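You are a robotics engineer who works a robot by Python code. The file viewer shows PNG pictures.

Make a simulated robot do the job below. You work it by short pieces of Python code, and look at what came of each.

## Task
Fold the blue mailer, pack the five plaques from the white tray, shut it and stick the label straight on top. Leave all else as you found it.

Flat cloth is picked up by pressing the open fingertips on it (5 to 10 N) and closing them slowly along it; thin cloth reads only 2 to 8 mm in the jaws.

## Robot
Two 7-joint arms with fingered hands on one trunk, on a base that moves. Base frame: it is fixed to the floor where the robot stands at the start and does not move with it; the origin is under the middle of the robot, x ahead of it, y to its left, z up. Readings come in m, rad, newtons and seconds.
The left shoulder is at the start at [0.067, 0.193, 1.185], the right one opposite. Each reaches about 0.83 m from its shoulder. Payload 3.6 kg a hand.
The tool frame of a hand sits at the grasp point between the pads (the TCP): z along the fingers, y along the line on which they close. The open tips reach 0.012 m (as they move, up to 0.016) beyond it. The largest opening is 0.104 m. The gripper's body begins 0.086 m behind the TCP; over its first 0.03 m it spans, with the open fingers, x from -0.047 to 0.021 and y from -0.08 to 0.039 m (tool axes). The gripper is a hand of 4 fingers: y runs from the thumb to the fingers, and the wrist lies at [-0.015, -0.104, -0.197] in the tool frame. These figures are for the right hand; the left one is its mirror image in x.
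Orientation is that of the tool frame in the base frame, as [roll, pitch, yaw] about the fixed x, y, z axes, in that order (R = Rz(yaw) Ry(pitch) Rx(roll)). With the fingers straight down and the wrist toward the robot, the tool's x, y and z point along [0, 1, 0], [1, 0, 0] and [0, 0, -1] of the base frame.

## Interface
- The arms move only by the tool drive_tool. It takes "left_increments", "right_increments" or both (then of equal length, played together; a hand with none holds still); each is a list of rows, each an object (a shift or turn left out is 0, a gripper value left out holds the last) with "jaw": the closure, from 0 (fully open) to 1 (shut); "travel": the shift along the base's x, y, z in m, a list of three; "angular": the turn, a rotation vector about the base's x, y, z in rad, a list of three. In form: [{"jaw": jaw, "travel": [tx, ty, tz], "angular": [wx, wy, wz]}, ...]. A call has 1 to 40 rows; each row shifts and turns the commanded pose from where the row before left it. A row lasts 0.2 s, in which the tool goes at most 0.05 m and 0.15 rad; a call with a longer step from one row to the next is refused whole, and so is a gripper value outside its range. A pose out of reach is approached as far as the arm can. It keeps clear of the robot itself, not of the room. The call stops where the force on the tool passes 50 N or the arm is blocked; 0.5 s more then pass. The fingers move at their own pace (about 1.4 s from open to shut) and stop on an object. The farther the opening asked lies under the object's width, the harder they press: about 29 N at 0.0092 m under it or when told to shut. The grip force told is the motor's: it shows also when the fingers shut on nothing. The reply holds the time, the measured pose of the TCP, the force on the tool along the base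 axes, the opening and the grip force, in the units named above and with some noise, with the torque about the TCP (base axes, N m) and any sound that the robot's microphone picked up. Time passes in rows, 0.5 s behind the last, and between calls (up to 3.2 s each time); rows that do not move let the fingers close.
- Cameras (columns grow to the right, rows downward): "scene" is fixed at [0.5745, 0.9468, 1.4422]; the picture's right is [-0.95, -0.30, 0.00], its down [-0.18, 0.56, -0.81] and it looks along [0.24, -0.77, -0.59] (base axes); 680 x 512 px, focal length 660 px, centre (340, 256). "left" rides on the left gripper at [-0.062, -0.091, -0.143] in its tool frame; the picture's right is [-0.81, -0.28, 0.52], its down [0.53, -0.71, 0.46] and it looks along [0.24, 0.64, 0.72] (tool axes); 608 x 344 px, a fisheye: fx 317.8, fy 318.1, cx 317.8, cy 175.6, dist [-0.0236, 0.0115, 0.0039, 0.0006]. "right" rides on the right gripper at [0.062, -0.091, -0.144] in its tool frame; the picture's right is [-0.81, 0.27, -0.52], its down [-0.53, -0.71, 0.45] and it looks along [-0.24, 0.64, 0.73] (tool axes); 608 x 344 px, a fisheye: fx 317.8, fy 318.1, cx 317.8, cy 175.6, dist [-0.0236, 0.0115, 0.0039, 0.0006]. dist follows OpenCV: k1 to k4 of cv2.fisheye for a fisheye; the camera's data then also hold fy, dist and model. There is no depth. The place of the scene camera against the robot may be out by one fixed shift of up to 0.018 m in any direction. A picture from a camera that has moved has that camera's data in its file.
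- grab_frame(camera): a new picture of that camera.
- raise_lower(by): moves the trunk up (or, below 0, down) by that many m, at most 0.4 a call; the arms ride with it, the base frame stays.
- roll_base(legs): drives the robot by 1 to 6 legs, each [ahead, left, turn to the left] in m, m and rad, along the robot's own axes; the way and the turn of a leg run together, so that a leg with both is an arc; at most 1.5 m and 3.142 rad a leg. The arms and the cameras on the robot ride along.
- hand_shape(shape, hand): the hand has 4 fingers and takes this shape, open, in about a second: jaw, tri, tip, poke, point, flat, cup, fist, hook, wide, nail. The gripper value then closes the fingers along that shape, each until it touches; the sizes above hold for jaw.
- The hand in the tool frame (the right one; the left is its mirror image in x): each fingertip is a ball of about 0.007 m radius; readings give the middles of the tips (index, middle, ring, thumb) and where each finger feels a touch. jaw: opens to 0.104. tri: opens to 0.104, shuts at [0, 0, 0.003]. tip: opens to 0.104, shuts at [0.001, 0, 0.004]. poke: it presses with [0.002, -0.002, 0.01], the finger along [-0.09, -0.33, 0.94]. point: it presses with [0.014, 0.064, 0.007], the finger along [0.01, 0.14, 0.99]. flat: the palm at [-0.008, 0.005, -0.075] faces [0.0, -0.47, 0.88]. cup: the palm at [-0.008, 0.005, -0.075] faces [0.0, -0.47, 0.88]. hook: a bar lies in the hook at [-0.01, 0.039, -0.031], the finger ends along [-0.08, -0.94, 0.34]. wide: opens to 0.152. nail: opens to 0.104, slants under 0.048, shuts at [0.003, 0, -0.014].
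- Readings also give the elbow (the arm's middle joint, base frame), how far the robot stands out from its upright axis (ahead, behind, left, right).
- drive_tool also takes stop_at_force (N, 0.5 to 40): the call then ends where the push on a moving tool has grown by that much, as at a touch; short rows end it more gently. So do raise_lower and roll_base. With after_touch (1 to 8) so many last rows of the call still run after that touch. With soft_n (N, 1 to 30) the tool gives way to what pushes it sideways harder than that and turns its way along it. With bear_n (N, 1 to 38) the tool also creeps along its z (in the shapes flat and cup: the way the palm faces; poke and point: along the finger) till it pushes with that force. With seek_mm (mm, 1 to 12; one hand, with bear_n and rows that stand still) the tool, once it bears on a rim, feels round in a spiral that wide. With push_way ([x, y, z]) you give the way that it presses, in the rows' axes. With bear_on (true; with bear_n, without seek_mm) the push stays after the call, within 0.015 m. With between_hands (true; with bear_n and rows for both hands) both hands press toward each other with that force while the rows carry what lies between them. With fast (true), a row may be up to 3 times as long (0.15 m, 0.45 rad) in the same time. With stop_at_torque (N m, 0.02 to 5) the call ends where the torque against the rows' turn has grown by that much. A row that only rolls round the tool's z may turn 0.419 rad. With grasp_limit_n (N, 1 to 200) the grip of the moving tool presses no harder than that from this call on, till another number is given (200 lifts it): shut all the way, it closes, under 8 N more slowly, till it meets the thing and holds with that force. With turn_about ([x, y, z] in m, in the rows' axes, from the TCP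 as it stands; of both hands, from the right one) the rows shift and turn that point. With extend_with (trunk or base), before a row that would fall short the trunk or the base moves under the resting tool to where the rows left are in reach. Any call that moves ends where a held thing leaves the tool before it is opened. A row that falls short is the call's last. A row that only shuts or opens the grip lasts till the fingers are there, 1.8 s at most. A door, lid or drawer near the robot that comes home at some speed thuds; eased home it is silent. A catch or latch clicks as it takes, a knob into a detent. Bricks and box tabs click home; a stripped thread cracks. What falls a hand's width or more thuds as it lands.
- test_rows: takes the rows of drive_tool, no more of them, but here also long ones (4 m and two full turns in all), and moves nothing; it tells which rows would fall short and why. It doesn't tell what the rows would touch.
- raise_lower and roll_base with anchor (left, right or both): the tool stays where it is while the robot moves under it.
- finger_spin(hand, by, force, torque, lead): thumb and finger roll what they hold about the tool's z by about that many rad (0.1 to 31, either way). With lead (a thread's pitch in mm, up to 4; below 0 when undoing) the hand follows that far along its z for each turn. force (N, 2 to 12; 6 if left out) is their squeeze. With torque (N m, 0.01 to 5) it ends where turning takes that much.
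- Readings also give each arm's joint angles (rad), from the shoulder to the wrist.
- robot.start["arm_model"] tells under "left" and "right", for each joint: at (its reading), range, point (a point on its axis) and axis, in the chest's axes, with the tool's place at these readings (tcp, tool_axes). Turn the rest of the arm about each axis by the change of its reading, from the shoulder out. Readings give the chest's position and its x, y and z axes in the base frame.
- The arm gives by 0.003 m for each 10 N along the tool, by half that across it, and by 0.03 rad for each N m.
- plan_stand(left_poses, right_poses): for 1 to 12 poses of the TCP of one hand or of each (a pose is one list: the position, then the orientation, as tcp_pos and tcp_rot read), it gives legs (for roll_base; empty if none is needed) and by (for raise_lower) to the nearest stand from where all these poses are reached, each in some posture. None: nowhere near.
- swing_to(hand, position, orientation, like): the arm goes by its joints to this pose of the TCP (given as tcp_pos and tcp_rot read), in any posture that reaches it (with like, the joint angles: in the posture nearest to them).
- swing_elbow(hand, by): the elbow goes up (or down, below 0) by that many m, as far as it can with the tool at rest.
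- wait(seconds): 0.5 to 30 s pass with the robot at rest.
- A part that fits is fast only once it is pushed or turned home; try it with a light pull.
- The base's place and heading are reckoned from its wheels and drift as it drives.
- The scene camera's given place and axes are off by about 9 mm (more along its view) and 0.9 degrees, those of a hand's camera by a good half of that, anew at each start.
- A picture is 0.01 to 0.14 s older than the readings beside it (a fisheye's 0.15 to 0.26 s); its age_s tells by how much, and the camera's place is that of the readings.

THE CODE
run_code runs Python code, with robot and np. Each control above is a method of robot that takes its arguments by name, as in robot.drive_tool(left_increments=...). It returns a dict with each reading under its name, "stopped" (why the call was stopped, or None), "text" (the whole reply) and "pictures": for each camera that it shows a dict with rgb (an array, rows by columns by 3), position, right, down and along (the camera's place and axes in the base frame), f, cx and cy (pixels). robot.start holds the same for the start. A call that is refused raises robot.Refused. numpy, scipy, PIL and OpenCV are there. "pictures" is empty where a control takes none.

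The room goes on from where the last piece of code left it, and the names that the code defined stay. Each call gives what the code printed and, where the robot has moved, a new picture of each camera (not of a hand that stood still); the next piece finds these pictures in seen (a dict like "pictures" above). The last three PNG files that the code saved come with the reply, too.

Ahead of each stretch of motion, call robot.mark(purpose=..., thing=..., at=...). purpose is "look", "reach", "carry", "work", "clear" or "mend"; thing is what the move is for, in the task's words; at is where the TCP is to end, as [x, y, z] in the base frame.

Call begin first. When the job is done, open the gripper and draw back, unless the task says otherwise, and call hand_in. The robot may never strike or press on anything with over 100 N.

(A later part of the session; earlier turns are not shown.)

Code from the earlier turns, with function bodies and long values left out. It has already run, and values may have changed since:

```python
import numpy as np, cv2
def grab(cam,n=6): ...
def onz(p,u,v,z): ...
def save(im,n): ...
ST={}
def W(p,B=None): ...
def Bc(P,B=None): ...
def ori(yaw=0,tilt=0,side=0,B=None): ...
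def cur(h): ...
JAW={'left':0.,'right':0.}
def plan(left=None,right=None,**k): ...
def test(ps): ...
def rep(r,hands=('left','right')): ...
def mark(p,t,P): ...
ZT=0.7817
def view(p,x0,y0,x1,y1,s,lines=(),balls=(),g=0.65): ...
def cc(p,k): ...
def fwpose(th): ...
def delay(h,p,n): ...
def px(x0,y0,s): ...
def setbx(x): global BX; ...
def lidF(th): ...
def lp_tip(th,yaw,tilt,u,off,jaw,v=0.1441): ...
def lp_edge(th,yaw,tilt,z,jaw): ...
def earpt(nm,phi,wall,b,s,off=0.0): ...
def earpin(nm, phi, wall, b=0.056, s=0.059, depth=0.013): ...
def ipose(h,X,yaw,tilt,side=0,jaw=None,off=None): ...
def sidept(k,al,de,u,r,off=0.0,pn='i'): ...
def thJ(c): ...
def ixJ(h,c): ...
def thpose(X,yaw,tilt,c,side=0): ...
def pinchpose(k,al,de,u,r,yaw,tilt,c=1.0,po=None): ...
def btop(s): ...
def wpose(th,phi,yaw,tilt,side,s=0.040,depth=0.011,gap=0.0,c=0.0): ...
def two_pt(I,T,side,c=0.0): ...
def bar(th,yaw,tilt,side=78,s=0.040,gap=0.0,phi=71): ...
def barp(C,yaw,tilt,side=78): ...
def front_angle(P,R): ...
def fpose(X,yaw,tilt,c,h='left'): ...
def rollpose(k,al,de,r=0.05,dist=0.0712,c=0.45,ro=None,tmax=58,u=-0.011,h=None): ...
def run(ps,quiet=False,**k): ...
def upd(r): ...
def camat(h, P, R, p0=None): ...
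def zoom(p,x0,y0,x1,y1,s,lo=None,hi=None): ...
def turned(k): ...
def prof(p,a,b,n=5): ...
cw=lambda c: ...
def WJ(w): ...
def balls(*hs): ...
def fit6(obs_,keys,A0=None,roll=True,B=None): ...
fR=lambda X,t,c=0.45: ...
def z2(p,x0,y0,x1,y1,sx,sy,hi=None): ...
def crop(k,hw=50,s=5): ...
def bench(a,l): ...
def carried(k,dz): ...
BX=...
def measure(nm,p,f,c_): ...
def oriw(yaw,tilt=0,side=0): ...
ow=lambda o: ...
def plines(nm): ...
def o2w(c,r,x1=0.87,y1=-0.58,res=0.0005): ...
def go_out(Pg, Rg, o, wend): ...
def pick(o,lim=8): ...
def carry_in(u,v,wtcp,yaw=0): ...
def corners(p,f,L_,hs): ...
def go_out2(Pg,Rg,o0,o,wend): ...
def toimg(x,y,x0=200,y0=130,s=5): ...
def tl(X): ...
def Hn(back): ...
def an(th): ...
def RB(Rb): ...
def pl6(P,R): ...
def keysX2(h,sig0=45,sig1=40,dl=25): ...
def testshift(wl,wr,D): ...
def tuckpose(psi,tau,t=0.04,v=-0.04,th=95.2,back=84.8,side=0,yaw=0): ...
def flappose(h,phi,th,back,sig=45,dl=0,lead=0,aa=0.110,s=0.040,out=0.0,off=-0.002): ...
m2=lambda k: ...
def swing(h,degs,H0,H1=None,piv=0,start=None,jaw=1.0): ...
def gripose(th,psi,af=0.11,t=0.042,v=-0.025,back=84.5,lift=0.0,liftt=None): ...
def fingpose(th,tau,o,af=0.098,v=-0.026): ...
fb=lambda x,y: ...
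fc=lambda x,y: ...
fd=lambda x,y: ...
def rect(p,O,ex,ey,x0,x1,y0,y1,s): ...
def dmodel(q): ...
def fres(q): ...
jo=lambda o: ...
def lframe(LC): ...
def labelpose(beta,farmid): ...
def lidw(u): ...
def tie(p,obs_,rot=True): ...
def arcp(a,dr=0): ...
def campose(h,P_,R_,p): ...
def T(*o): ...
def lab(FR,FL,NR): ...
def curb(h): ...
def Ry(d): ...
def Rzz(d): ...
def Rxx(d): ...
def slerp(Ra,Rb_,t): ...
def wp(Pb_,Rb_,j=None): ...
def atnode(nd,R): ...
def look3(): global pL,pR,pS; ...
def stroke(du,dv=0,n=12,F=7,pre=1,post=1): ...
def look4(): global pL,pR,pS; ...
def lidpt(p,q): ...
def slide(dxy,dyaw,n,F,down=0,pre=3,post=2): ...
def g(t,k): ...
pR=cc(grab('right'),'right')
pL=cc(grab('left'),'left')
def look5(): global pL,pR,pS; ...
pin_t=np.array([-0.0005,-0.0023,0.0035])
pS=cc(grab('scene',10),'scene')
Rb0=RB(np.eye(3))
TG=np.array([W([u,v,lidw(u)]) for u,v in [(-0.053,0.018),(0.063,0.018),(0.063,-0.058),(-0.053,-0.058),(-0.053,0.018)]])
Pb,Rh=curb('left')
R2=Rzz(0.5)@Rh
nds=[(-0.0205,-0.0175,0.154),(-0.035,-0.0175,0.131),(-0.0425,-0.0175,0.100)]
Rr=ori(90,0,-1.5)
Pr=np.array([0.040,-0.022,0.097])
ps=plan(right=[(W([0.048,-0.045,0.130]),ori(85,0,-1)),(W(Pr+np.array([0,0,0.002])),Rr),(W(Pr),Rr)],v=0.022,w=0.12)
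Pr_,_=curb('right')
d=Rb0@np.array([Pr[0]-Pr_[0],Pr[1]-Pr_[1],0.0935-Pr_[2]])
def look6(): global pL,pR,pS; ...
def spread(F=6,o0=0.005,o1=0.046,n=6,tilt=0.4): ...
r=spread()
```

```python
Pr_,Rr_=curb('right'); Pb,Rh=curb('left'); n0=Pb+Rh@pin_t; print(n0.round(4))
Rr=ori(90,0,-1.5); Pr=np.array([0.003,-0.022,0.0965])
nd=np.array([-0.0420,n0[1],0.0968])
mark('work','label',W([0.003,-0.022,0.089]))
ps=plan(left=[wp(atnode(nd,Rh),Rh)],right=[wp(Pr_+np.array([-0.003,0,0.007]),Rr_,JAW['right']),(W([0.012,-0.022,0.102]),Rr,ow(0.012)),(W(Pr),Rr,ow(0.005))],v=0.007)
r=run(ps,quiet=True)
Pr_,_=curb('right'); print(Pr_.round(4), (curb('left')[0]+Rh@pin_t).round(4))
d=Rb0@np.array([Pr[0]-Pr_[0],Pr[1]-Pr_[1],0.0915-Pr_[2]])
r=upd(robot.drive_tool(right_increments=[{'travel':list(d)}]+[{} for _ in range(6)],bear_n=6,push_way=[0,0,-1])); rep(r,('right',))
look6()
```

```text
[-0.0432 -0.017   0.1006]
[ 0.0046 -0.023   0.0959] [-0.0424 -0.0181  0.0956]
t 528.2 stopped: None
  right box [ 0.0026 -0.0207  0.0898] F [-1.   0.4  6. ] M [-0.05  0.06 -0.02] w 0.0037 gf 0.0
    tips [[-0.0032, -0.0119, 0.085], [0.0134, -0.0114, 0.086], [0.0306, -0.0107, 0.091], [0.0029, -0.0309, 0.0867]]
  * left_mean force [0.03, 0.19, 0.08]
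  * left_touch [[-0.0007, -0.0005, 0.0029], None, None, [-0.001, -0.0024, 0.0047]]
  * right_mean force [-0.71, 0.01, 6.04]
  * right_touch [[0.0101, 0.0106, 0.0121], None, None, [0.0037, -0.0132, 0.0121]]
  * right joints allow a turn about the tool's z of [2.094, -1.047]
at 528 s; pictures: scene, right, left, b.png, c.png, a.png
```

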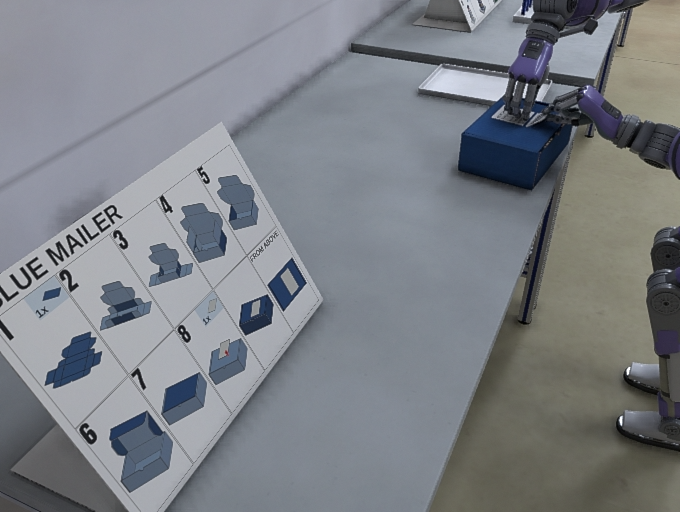

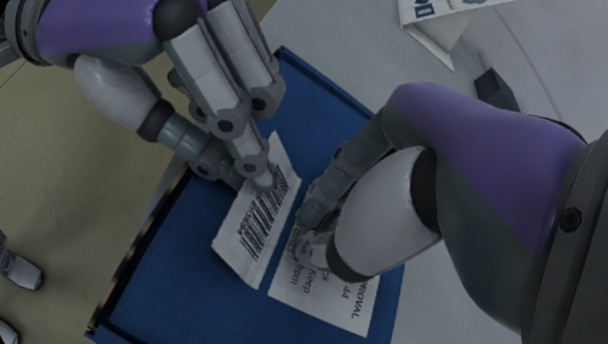

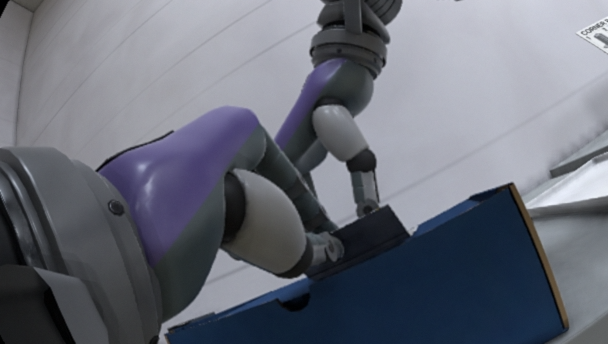

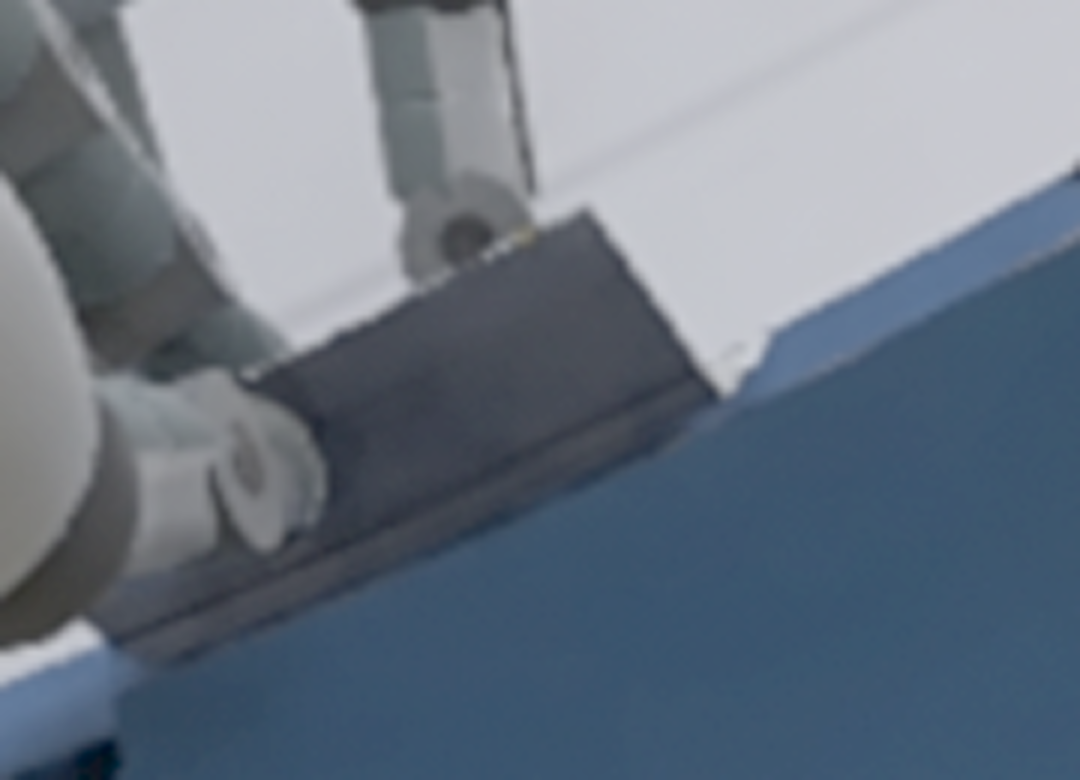

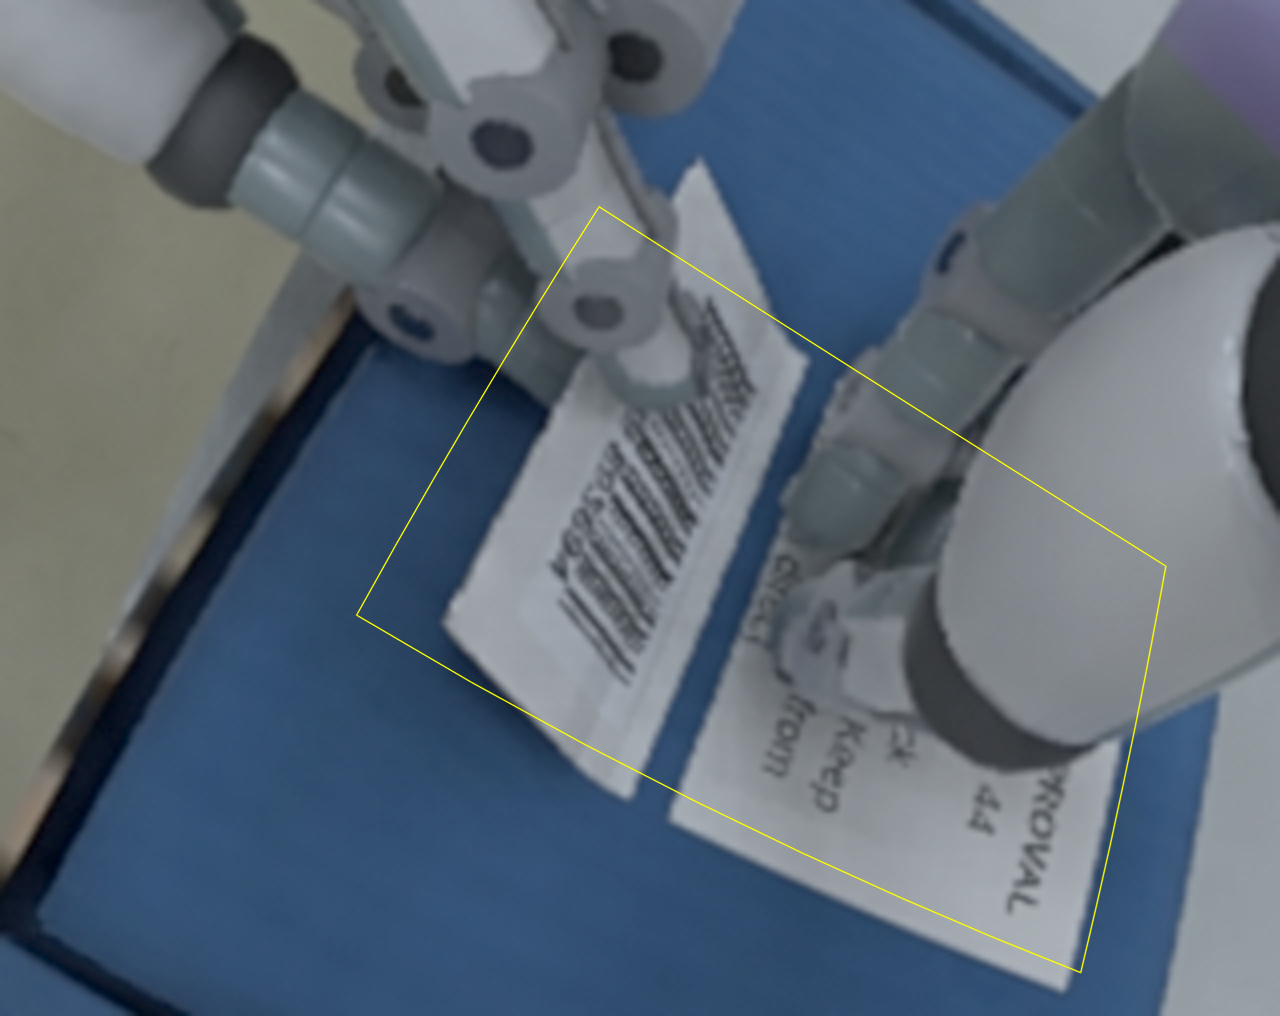

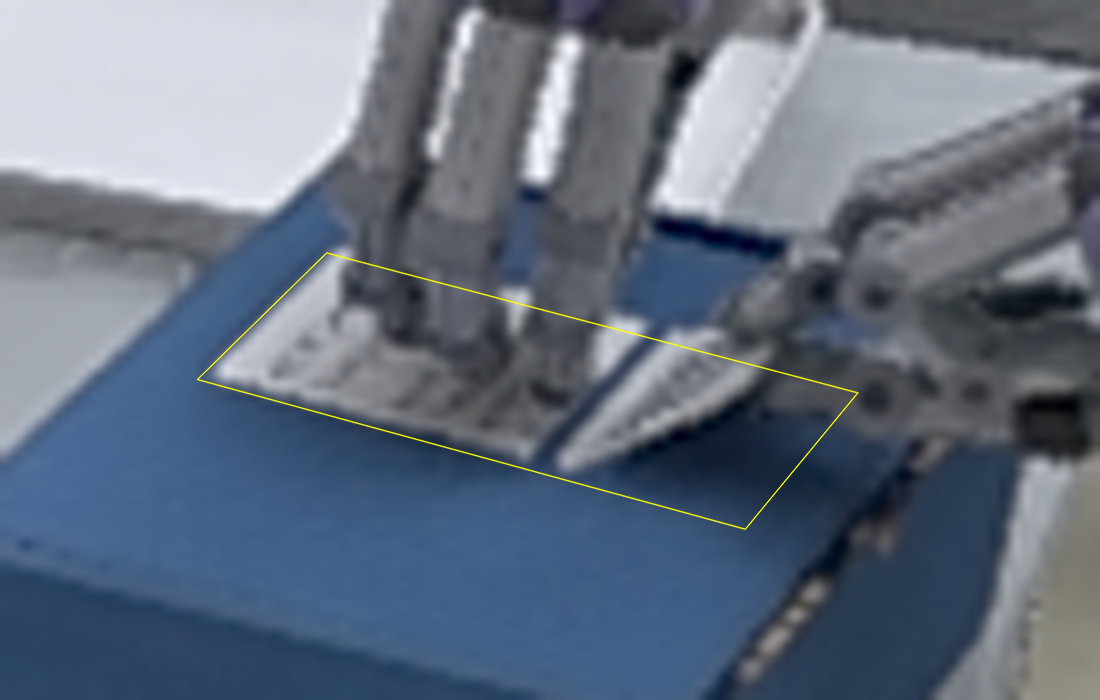

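```python
r=spread(o1=0.044,tilt=0.2)
Pb,Rh=curb('left')
P_=Pb+np.array([-0.045,0,0.010])
mark('clear','label',W(P_))
ps=plan(left=[wp(Pb+Rh[:,1]*0.0055+np.array([-0.002,0,0]),Rh,jo(0.012)),wp(Pb+np.array([-0.012,0,0.007]),Rh,jo(0.014)),wp(P_,Rh,jo(0.014))],v=0.004)
r=run(ps,stop_at_force=5,grasp_limit_n=200)
print(ST['right_force'])
look6()
```

```text
t 530.5 stopped: None
  right box [ 0.0017 -0.0202  0.0878] F [0.2 0.6 2.8] M [ 0.04  0.03 -0.01] w 0.0313 gf 0.0
    tips [[-0.0034, -0.0019, 0.0857], [0.0133, 0.0003, 0.0854], [0.0297, 0.0076, 0.0892], [-0.0002, -0.0245, 0.0918]]
  * left_touch [[-0.0008, -0.0009, 0.0032], None, None, [-0.0009, -0.0006, 0.0043]]
  * right_touch [[0.0091, 0.0179, 0.01], None, None, None]
  * right joints allow a turn about the tool's z of [2.094, -1.047]
t 532.4 stopped: stopped in row 6 (left hand): the force on the tool changed by as much as was asked; the commanded pose now lies on the row's line, as far along as the tool got
  left box [-0.0532 -0.0178  0.1063] F [ 0.2  0.5 -0.4] M [ 0.05  0.   -0.03] w 0.0209 gf 0.0
    tips [[-0.0431, -0.0168, 0.1183], [-0.1015, -0.0107, 0.1215], [-0.1082, 0.0064, 0.1224], [-0.0585, -0.0191, 0.0899]]
  * left_touch [None, None, None, [-0.0004, -0.0107, 0.003]]
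  * right_touch [None, [-0.0083, 0.0285, 0.0124], None, None]
  * left joints allow a turn about the tool's z of [3.142, -2.094]
  * stopped in row 6 (left hand) the force on the tool changed by as much as was asked; the commanded pose now lies on the row's line, as far along as the tool got
[-0.8, 1.1, 1.3]
at 533 s; pictures: scene, right, left, b.png, c.png, a.png
```

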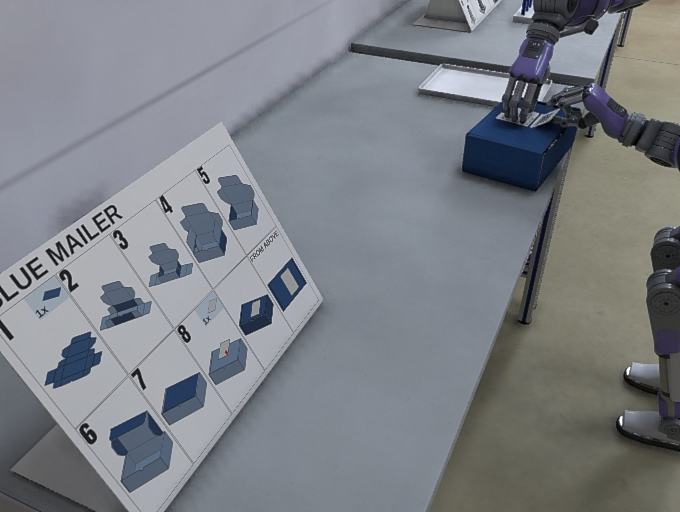

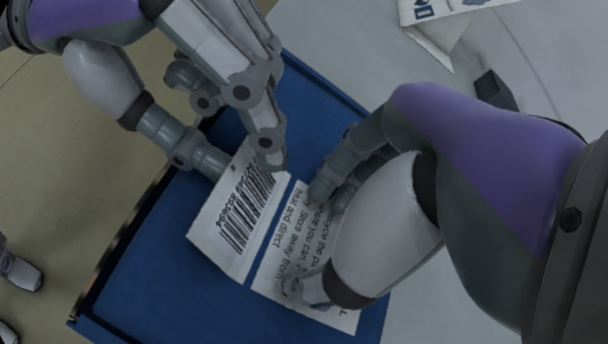

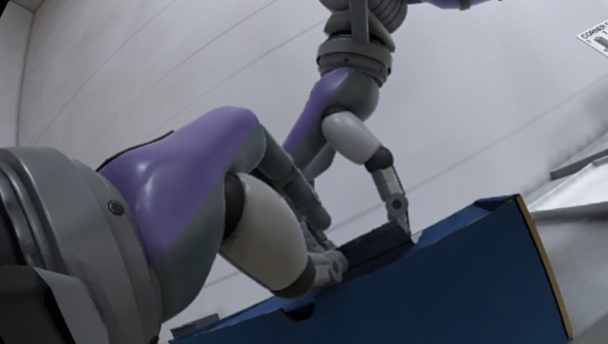

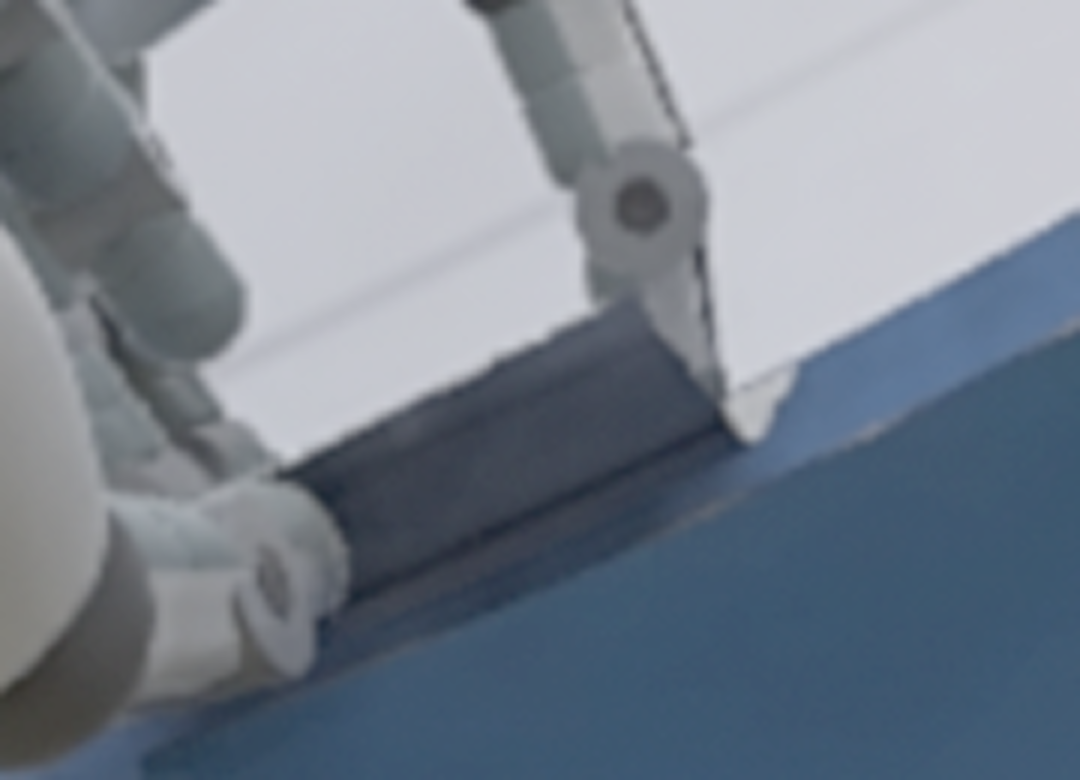

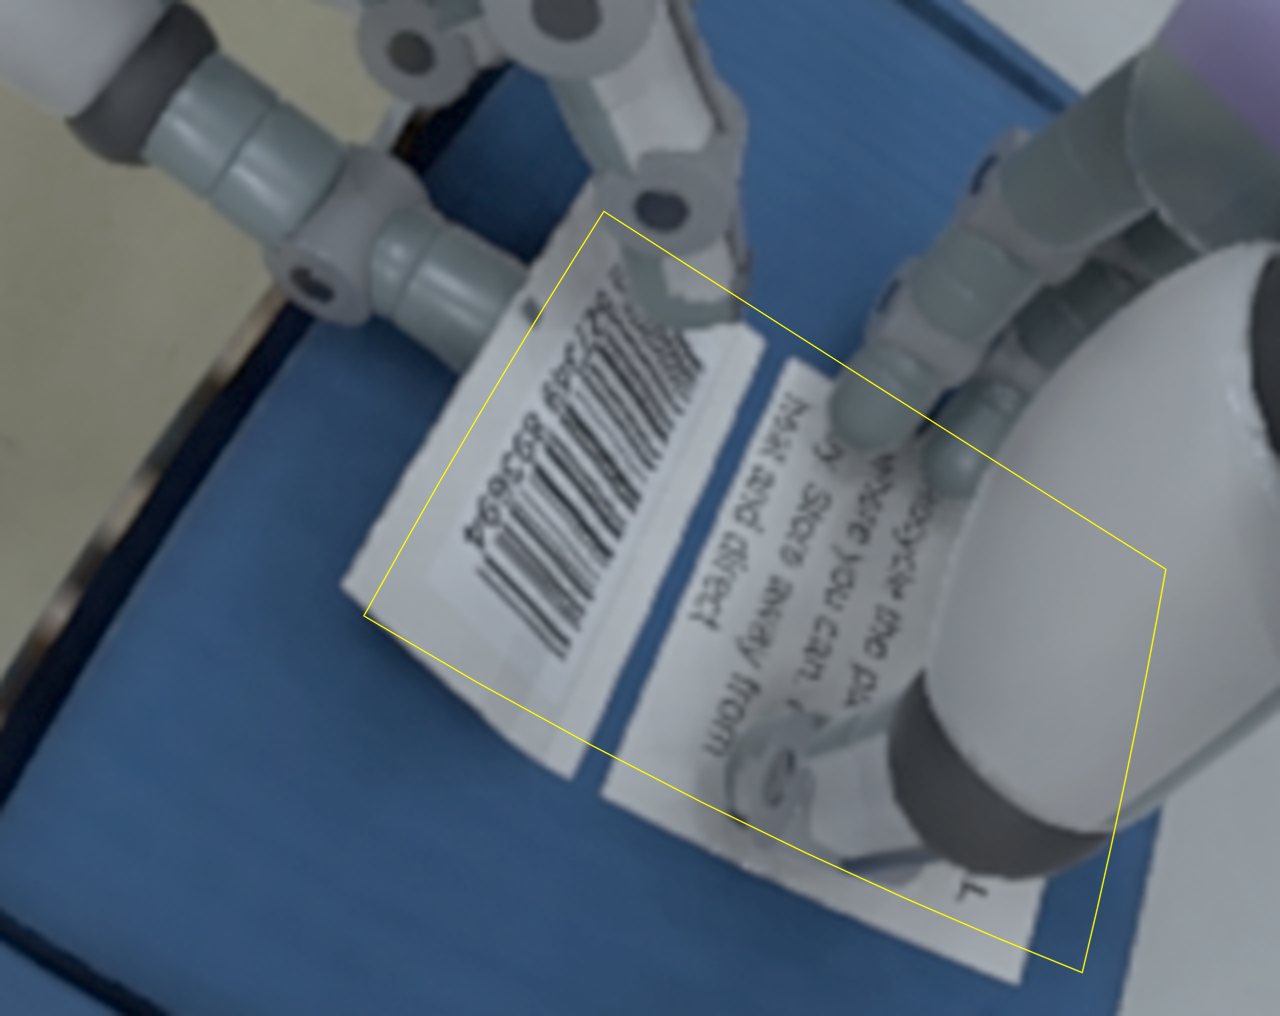

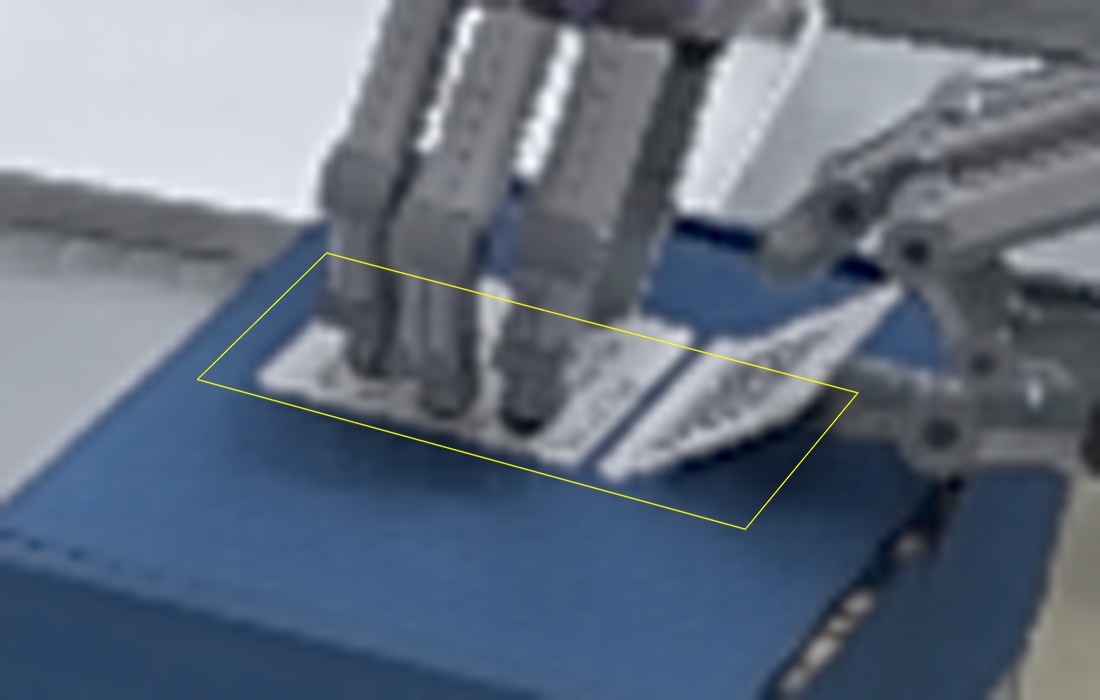

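```python
mark('work','label',cur('right')[0])
r=upd(robot.drive_tool(right_increments=[{'travel':[0,0,-0.001]}]+[{} for _ in range(5)],bear_n=16,push_way=[0,0,-1],bear_on=True)); rep(r,('right',))
Pb,Rh=curb('left'); node_t=np.array(ST['left_fingertips'][3]); tc=Pb+Rh@node_t; print(tc.round(4))
Ra=Ry(18)@Rh; Rb_=Ry(30)@Rh
wl=[wp(atnode(tc+np.array([-0.004,0,0.0]),Ra),Ra),wp(atnode(tc+np.array([-0.020,0,0.003]),Rb_),Rb_)]
ps=plan(left=wl,v=0.003,w=0.06); test(ps)
mark('clear','label',wl[-1][0])
r=run(ps,stop_at_force=9)
print(ST['right_force'])
look6()
```

```text
t 534.2 stopped: None
  right box [ 0.0029 -0.0186  0.0888] F [ 0.4 -1.5 16.2] M [-0.12  0.09 -0.05] w 0.044 gf 0.0
    tips [[-0.0029, 0.0107, 0.0852], [0.0138, 0.0106, 0.0858], [0.0316, 0.011, 0.0904], [0.0025, -0.0499, 0.0859]]
  * left_mean force [-0.43, 0.71, 0.5]
  * right_mean force [0.64, -0.95, 15.3]
  * right_still pressing with 16
  * right_touch [[0.0094, 0.0297, 0.012], None, None, [0.0044, -0.0349, 0.0113]]
  * right joints allow a turn about the tool's z of [2.094, -1.047]
[-0.0573 -0.0191  0.089 ]
{'left': 11} every row is in reach
left fingertips at the last pose, as now bent (base frame): [[0.54, -0.362, 0.891], [0.498, -0.345, 0.922], [0.494, -0.326, 0.927], [0.513, -0.358, 0.874]]
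t 537.5 stopped: None
  left box [-0.066  -0.0165  0.103 ] F [0.4 0.  0.2] M [-0.01  0.02  0.03] w 0.0156 gf 0.1
    tips [[-0.0513, -0.0156, 0.1083], [-0.0963, -0.0084, 0.1395], [-0.1055, 0.0077, 0.1446], [-0.0762, -0.0177, 0.0923]]
  * right_still pressing with 16
  * right_touch [[0.0096, 0.0311, 0.0119], [-0.0104, 0.0277, 0.0117], None, [0.0024, -0.0341, 0.0117]]
  * left joints allow a turn about the tool's z of [0.873, 0.0]
[-2.0, -1.2, 16.7]
at 537 s; pictures: scene, left, b.png, c.png, a.png
```

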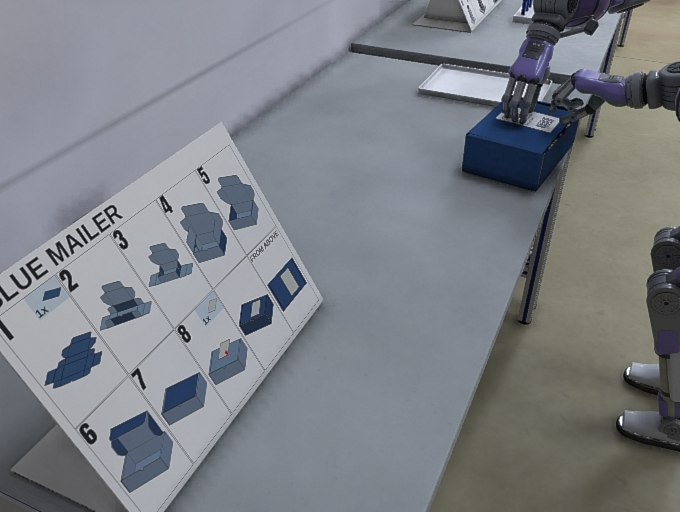

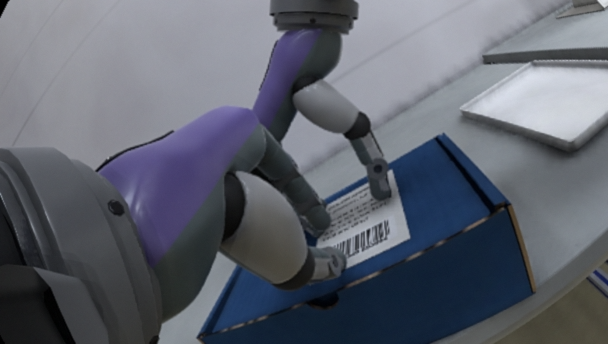

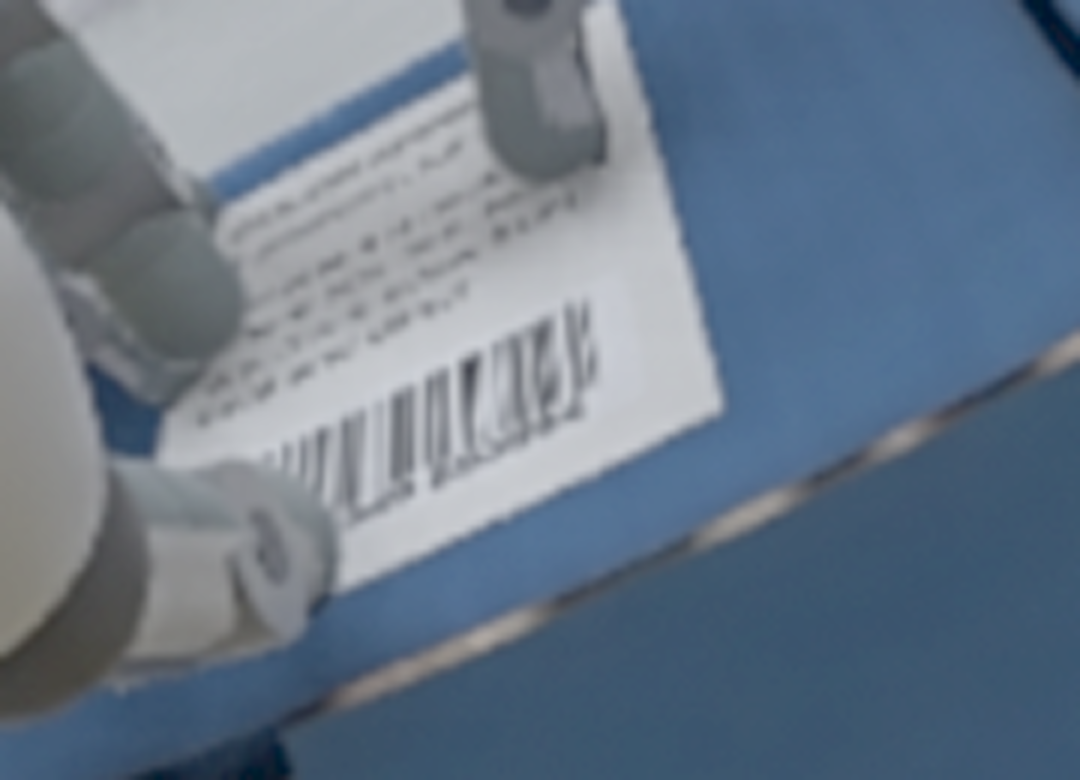

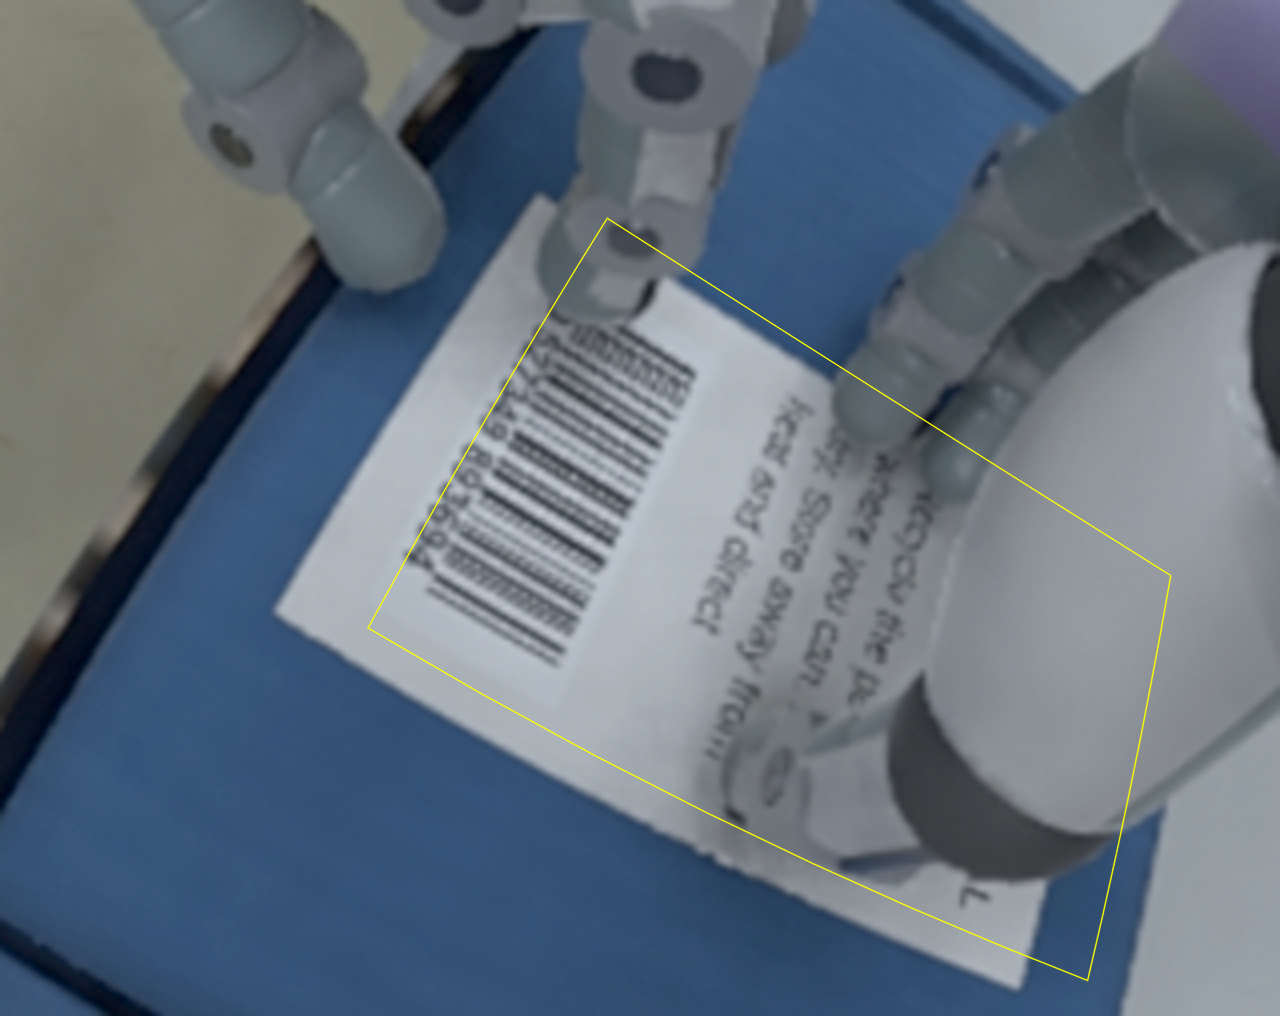

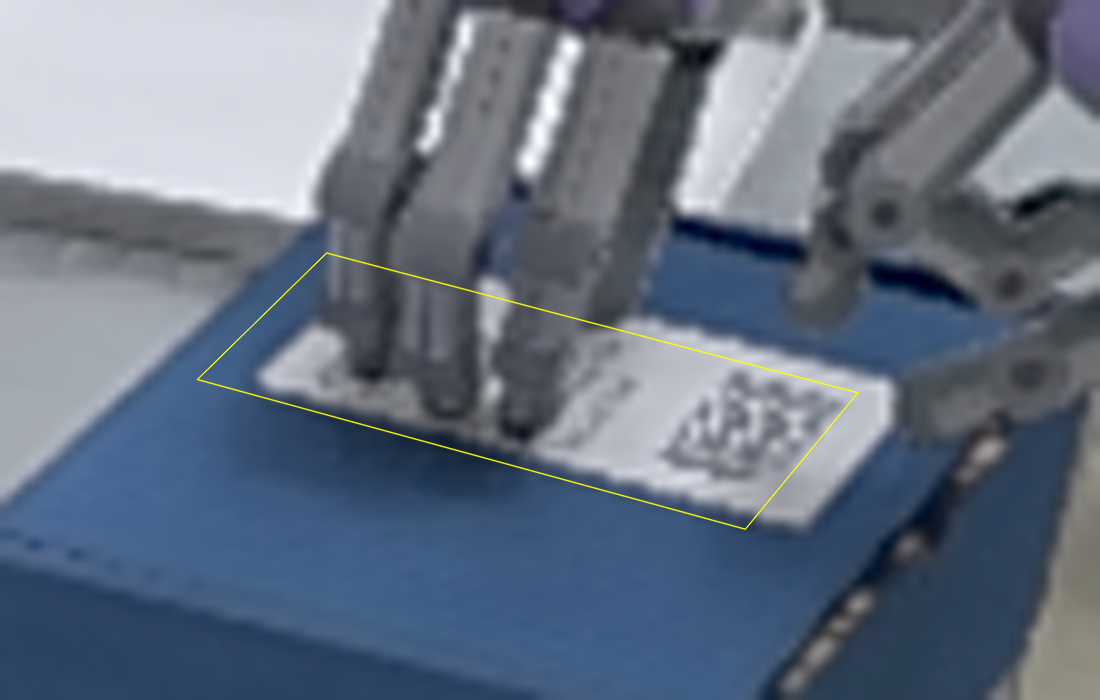

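```python
a=px(100,90,4)
pts={}
for nm,q in [('lid front 1',(5,812)),('lid front 2',(335,293)),('lid front 3',(530,40)),('hinge 1',(1163,810)),('hinge 2',(1122,1010)),('NR',(274,611)),('NL',(539,193)),('FR',(1020,990)),('lid right',(150,1005)),('lid left',(1040,108))]:
    pts[nm]=lidpt(pR,a(*q)); print(nm,pts[nm].round(4))
for q in [(45,605),(300,250)]: print('wall outer',Bc(onz(pR,*a(*q),ZT+0.080)).round(4))
save(view(pL,400,200,608,344,5,g=0.55),'b.png')
save(view(pL,150,100,608,344,2.5,g=0.55),'a.png')
print(ST['left_joint angles'],ST['left_elbow'])
```

```text
lid front 1 [-0.0804 -0.102   0.0746]
lid front 2 [-0.0803 -0.0194  0.0746]
lid front 3 [-0.0804  0.0413  0.0746]
hinge 1 [ 0.0707 -0.0253  0.0812]
hinge 2 [ 0.0709 -0.0605  0.0812]
NR [-0.0642 -0.0626  0.0753]
NL [-0.0641  0.0149  0.0753]
FR [ 0.0513 -0.0633  0.0803]
lid right [-0.0557 -0.1126  0.0756]
lid left [0.0107 0.1076 0.0785]
wall outer [-0.0878 -0.0793  0.08  ]
wall outer [-0.0871 -0.0201  0.08  ]
[0.07, 1.101, -0.454, 2.505, -0.62, -0.918, 1.47] [0.1951, -0.0576, 1.032]
at 537 s; pictures: b.png, a.png
```

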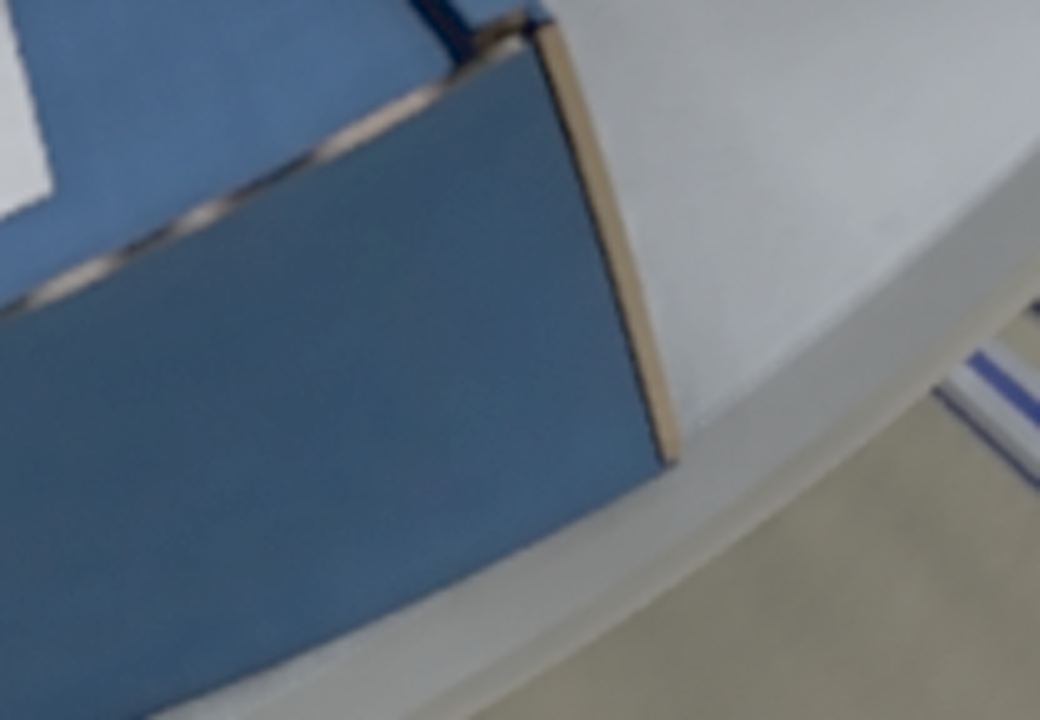

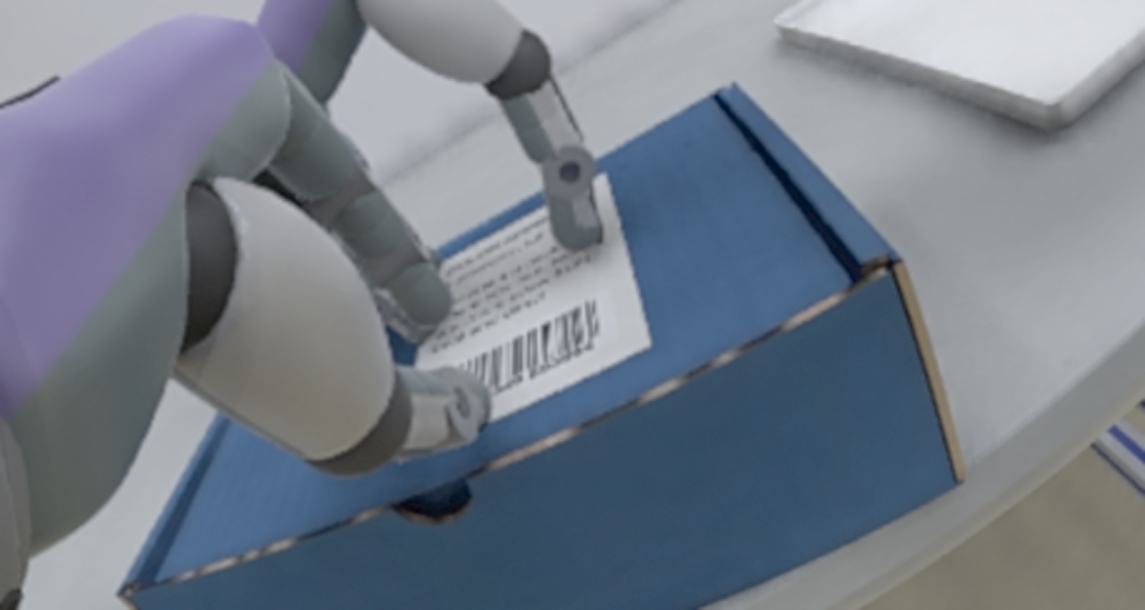

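```python
Cn=W([-0.0115,-0.002,0])[:2]; BX['C']=np.array(Cn); Rb0=RB(np.eye(3))
TG=np.array([W([u,v,lidw(u)]) for u,v in [(-0.053,0.018),(0.063,0.018),(0.063,-0.058),(-0.053,-0.058),(-0.053,0.018)]])
Pb,Rh=curb('left'); Pr_,Rr_=curb('right'); print(Pb.round(4),Pr_.round(4))
Rk=Rb0.T@ori(0,52,0); Pk=np.array([-0.102,-0.028,0.046])
wL=[wp(np.array([-0.080,-0.018,0.108]),slerp(Rh,Rk,0.7),jo(0.010)),wp(np.array([-0.105,-0.024,0.090]),Rk,jo(0.004)),wp(Pk,Rk,jo(0.003))]
ps=plan(left=wL,v=0.014,w=0.1); test(ps)
```

```text
[-0.0545 -0.0145  0.103 ] [ 0.0123 -0.0175  0.0895]
{'left': 9} every row is in reach
left fingertips at the last pose, as now bent (base frame): [[0.488, -0.364, 0.839], [0.44, -0.343, 0.855], [0.435, -0.324, 0.858], [0.469, -0.359, 0.816]]
at 537 s; pictures: scene
```

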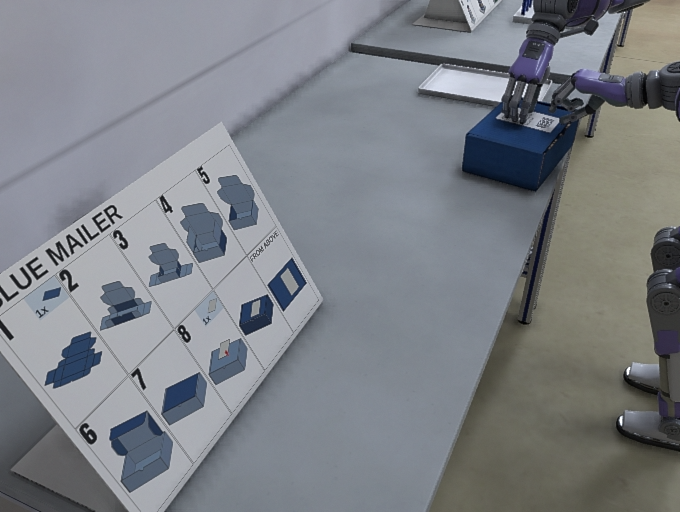

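```python
Rr=ori(90,0,-1.5); Pr=np.array([-0.035,-0.022,0.094])
wR=[wp(Pr_+np.array([0,0,0.009]),Rr_,JAW['right']),(W([-0.020,-0.022,0.100]),Rr,ow(0.008)),(W(Pr),Rr,ow(0.005))]
ps=plan(left=wL,right=wR,v=0.014,w=0.1)
mark('reach','label',W(Pr))
r=run(ps)
if not r['stopped']:
    Pr_,_=curb('right')
    d=Rb0@np.array([Pr[0]-Pr_[0],Pr[1]-Pr_[1],0.0895-Pr_[2]])
    mark('work','label',W([-0.035,-0.022,0.088]))
    r=upd(robot.drive_tool(right_increments=[{'travel':list(d)}]+[{} for _ in range(6)],bear_n=7,push_way=[0,0,-1])); rep(r,('right',))
def look7():
    global pR,pS,pL
    pR=cc(grab('right'),'right'); pS=cc(grab('scene',8),'scene'); pL=cc(grab('left'),'left')
    save(view(pL,200,60,608,344,3,g=0.5),'b.png')
    save(view(pR,150,90,470,344,4,lines=[TG]),'c.png')
    save(view(pS,470,80,600,170,9,lines=[TG]),'a.png')
look7()
```

```text
t 540.3 stopped: None
  left box [-0.1024 -0.0292  0.0464] F [0.9 0.2 0.3] M [-0.02  0.    0.02] w 0.004 gf 0.1
    tips [[-0.0938, -0.0307, 0.0511], [-0.1419, -0.0199, 0.0716], [-0.1503, -0.0046, 0.0749], [-0.1061, -0.0291, 0.0368]]
  right box [-0.0344 -0.0228  0.0891] F [1.  1.2 0.9] M [0.   0.03 0.  ] w 0.0063 gf 0.1
    tips [[-0.0401, -0.0125, 0.0846], [-0.0231, -0.0132, 0.0854], [-0.0067, -0.0123, 0.0893], [-0.0346, -0.0337, 0.0862]]
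  * left joints allow a turn about the tool's z of [3.665, -1.396]
  * right joints allow a turn about the tool's z of [1.745, -1.396]
t 541.9 stopped: None
  right box [-0.0365 -0.0225  0.0874] F [-0.7 -2.4  6.3] M [-0.06  0.04 -0.02] w 0.0061 gf 0.0
    tips [[-0.0423, -0.0123, 0.0829], [-0.0252, -0.0129, 0.0837], [-0.0089, -0.012, 0.0876], [-0.0367, -0.0334, 0.0845]]
  * left_mean force [-0.08, 0.11, -0.13]
  * right_mean force [-0.53, -1.39, 6.76]
  * right_touch [None, None, None, [0.0027, -0.014, 0.0126]]
  * right joints allow a turn about the tool's z of [1.745, -1.396]
at 542 s; pictures: scene, right, left, b.png, c.png, a.png
```

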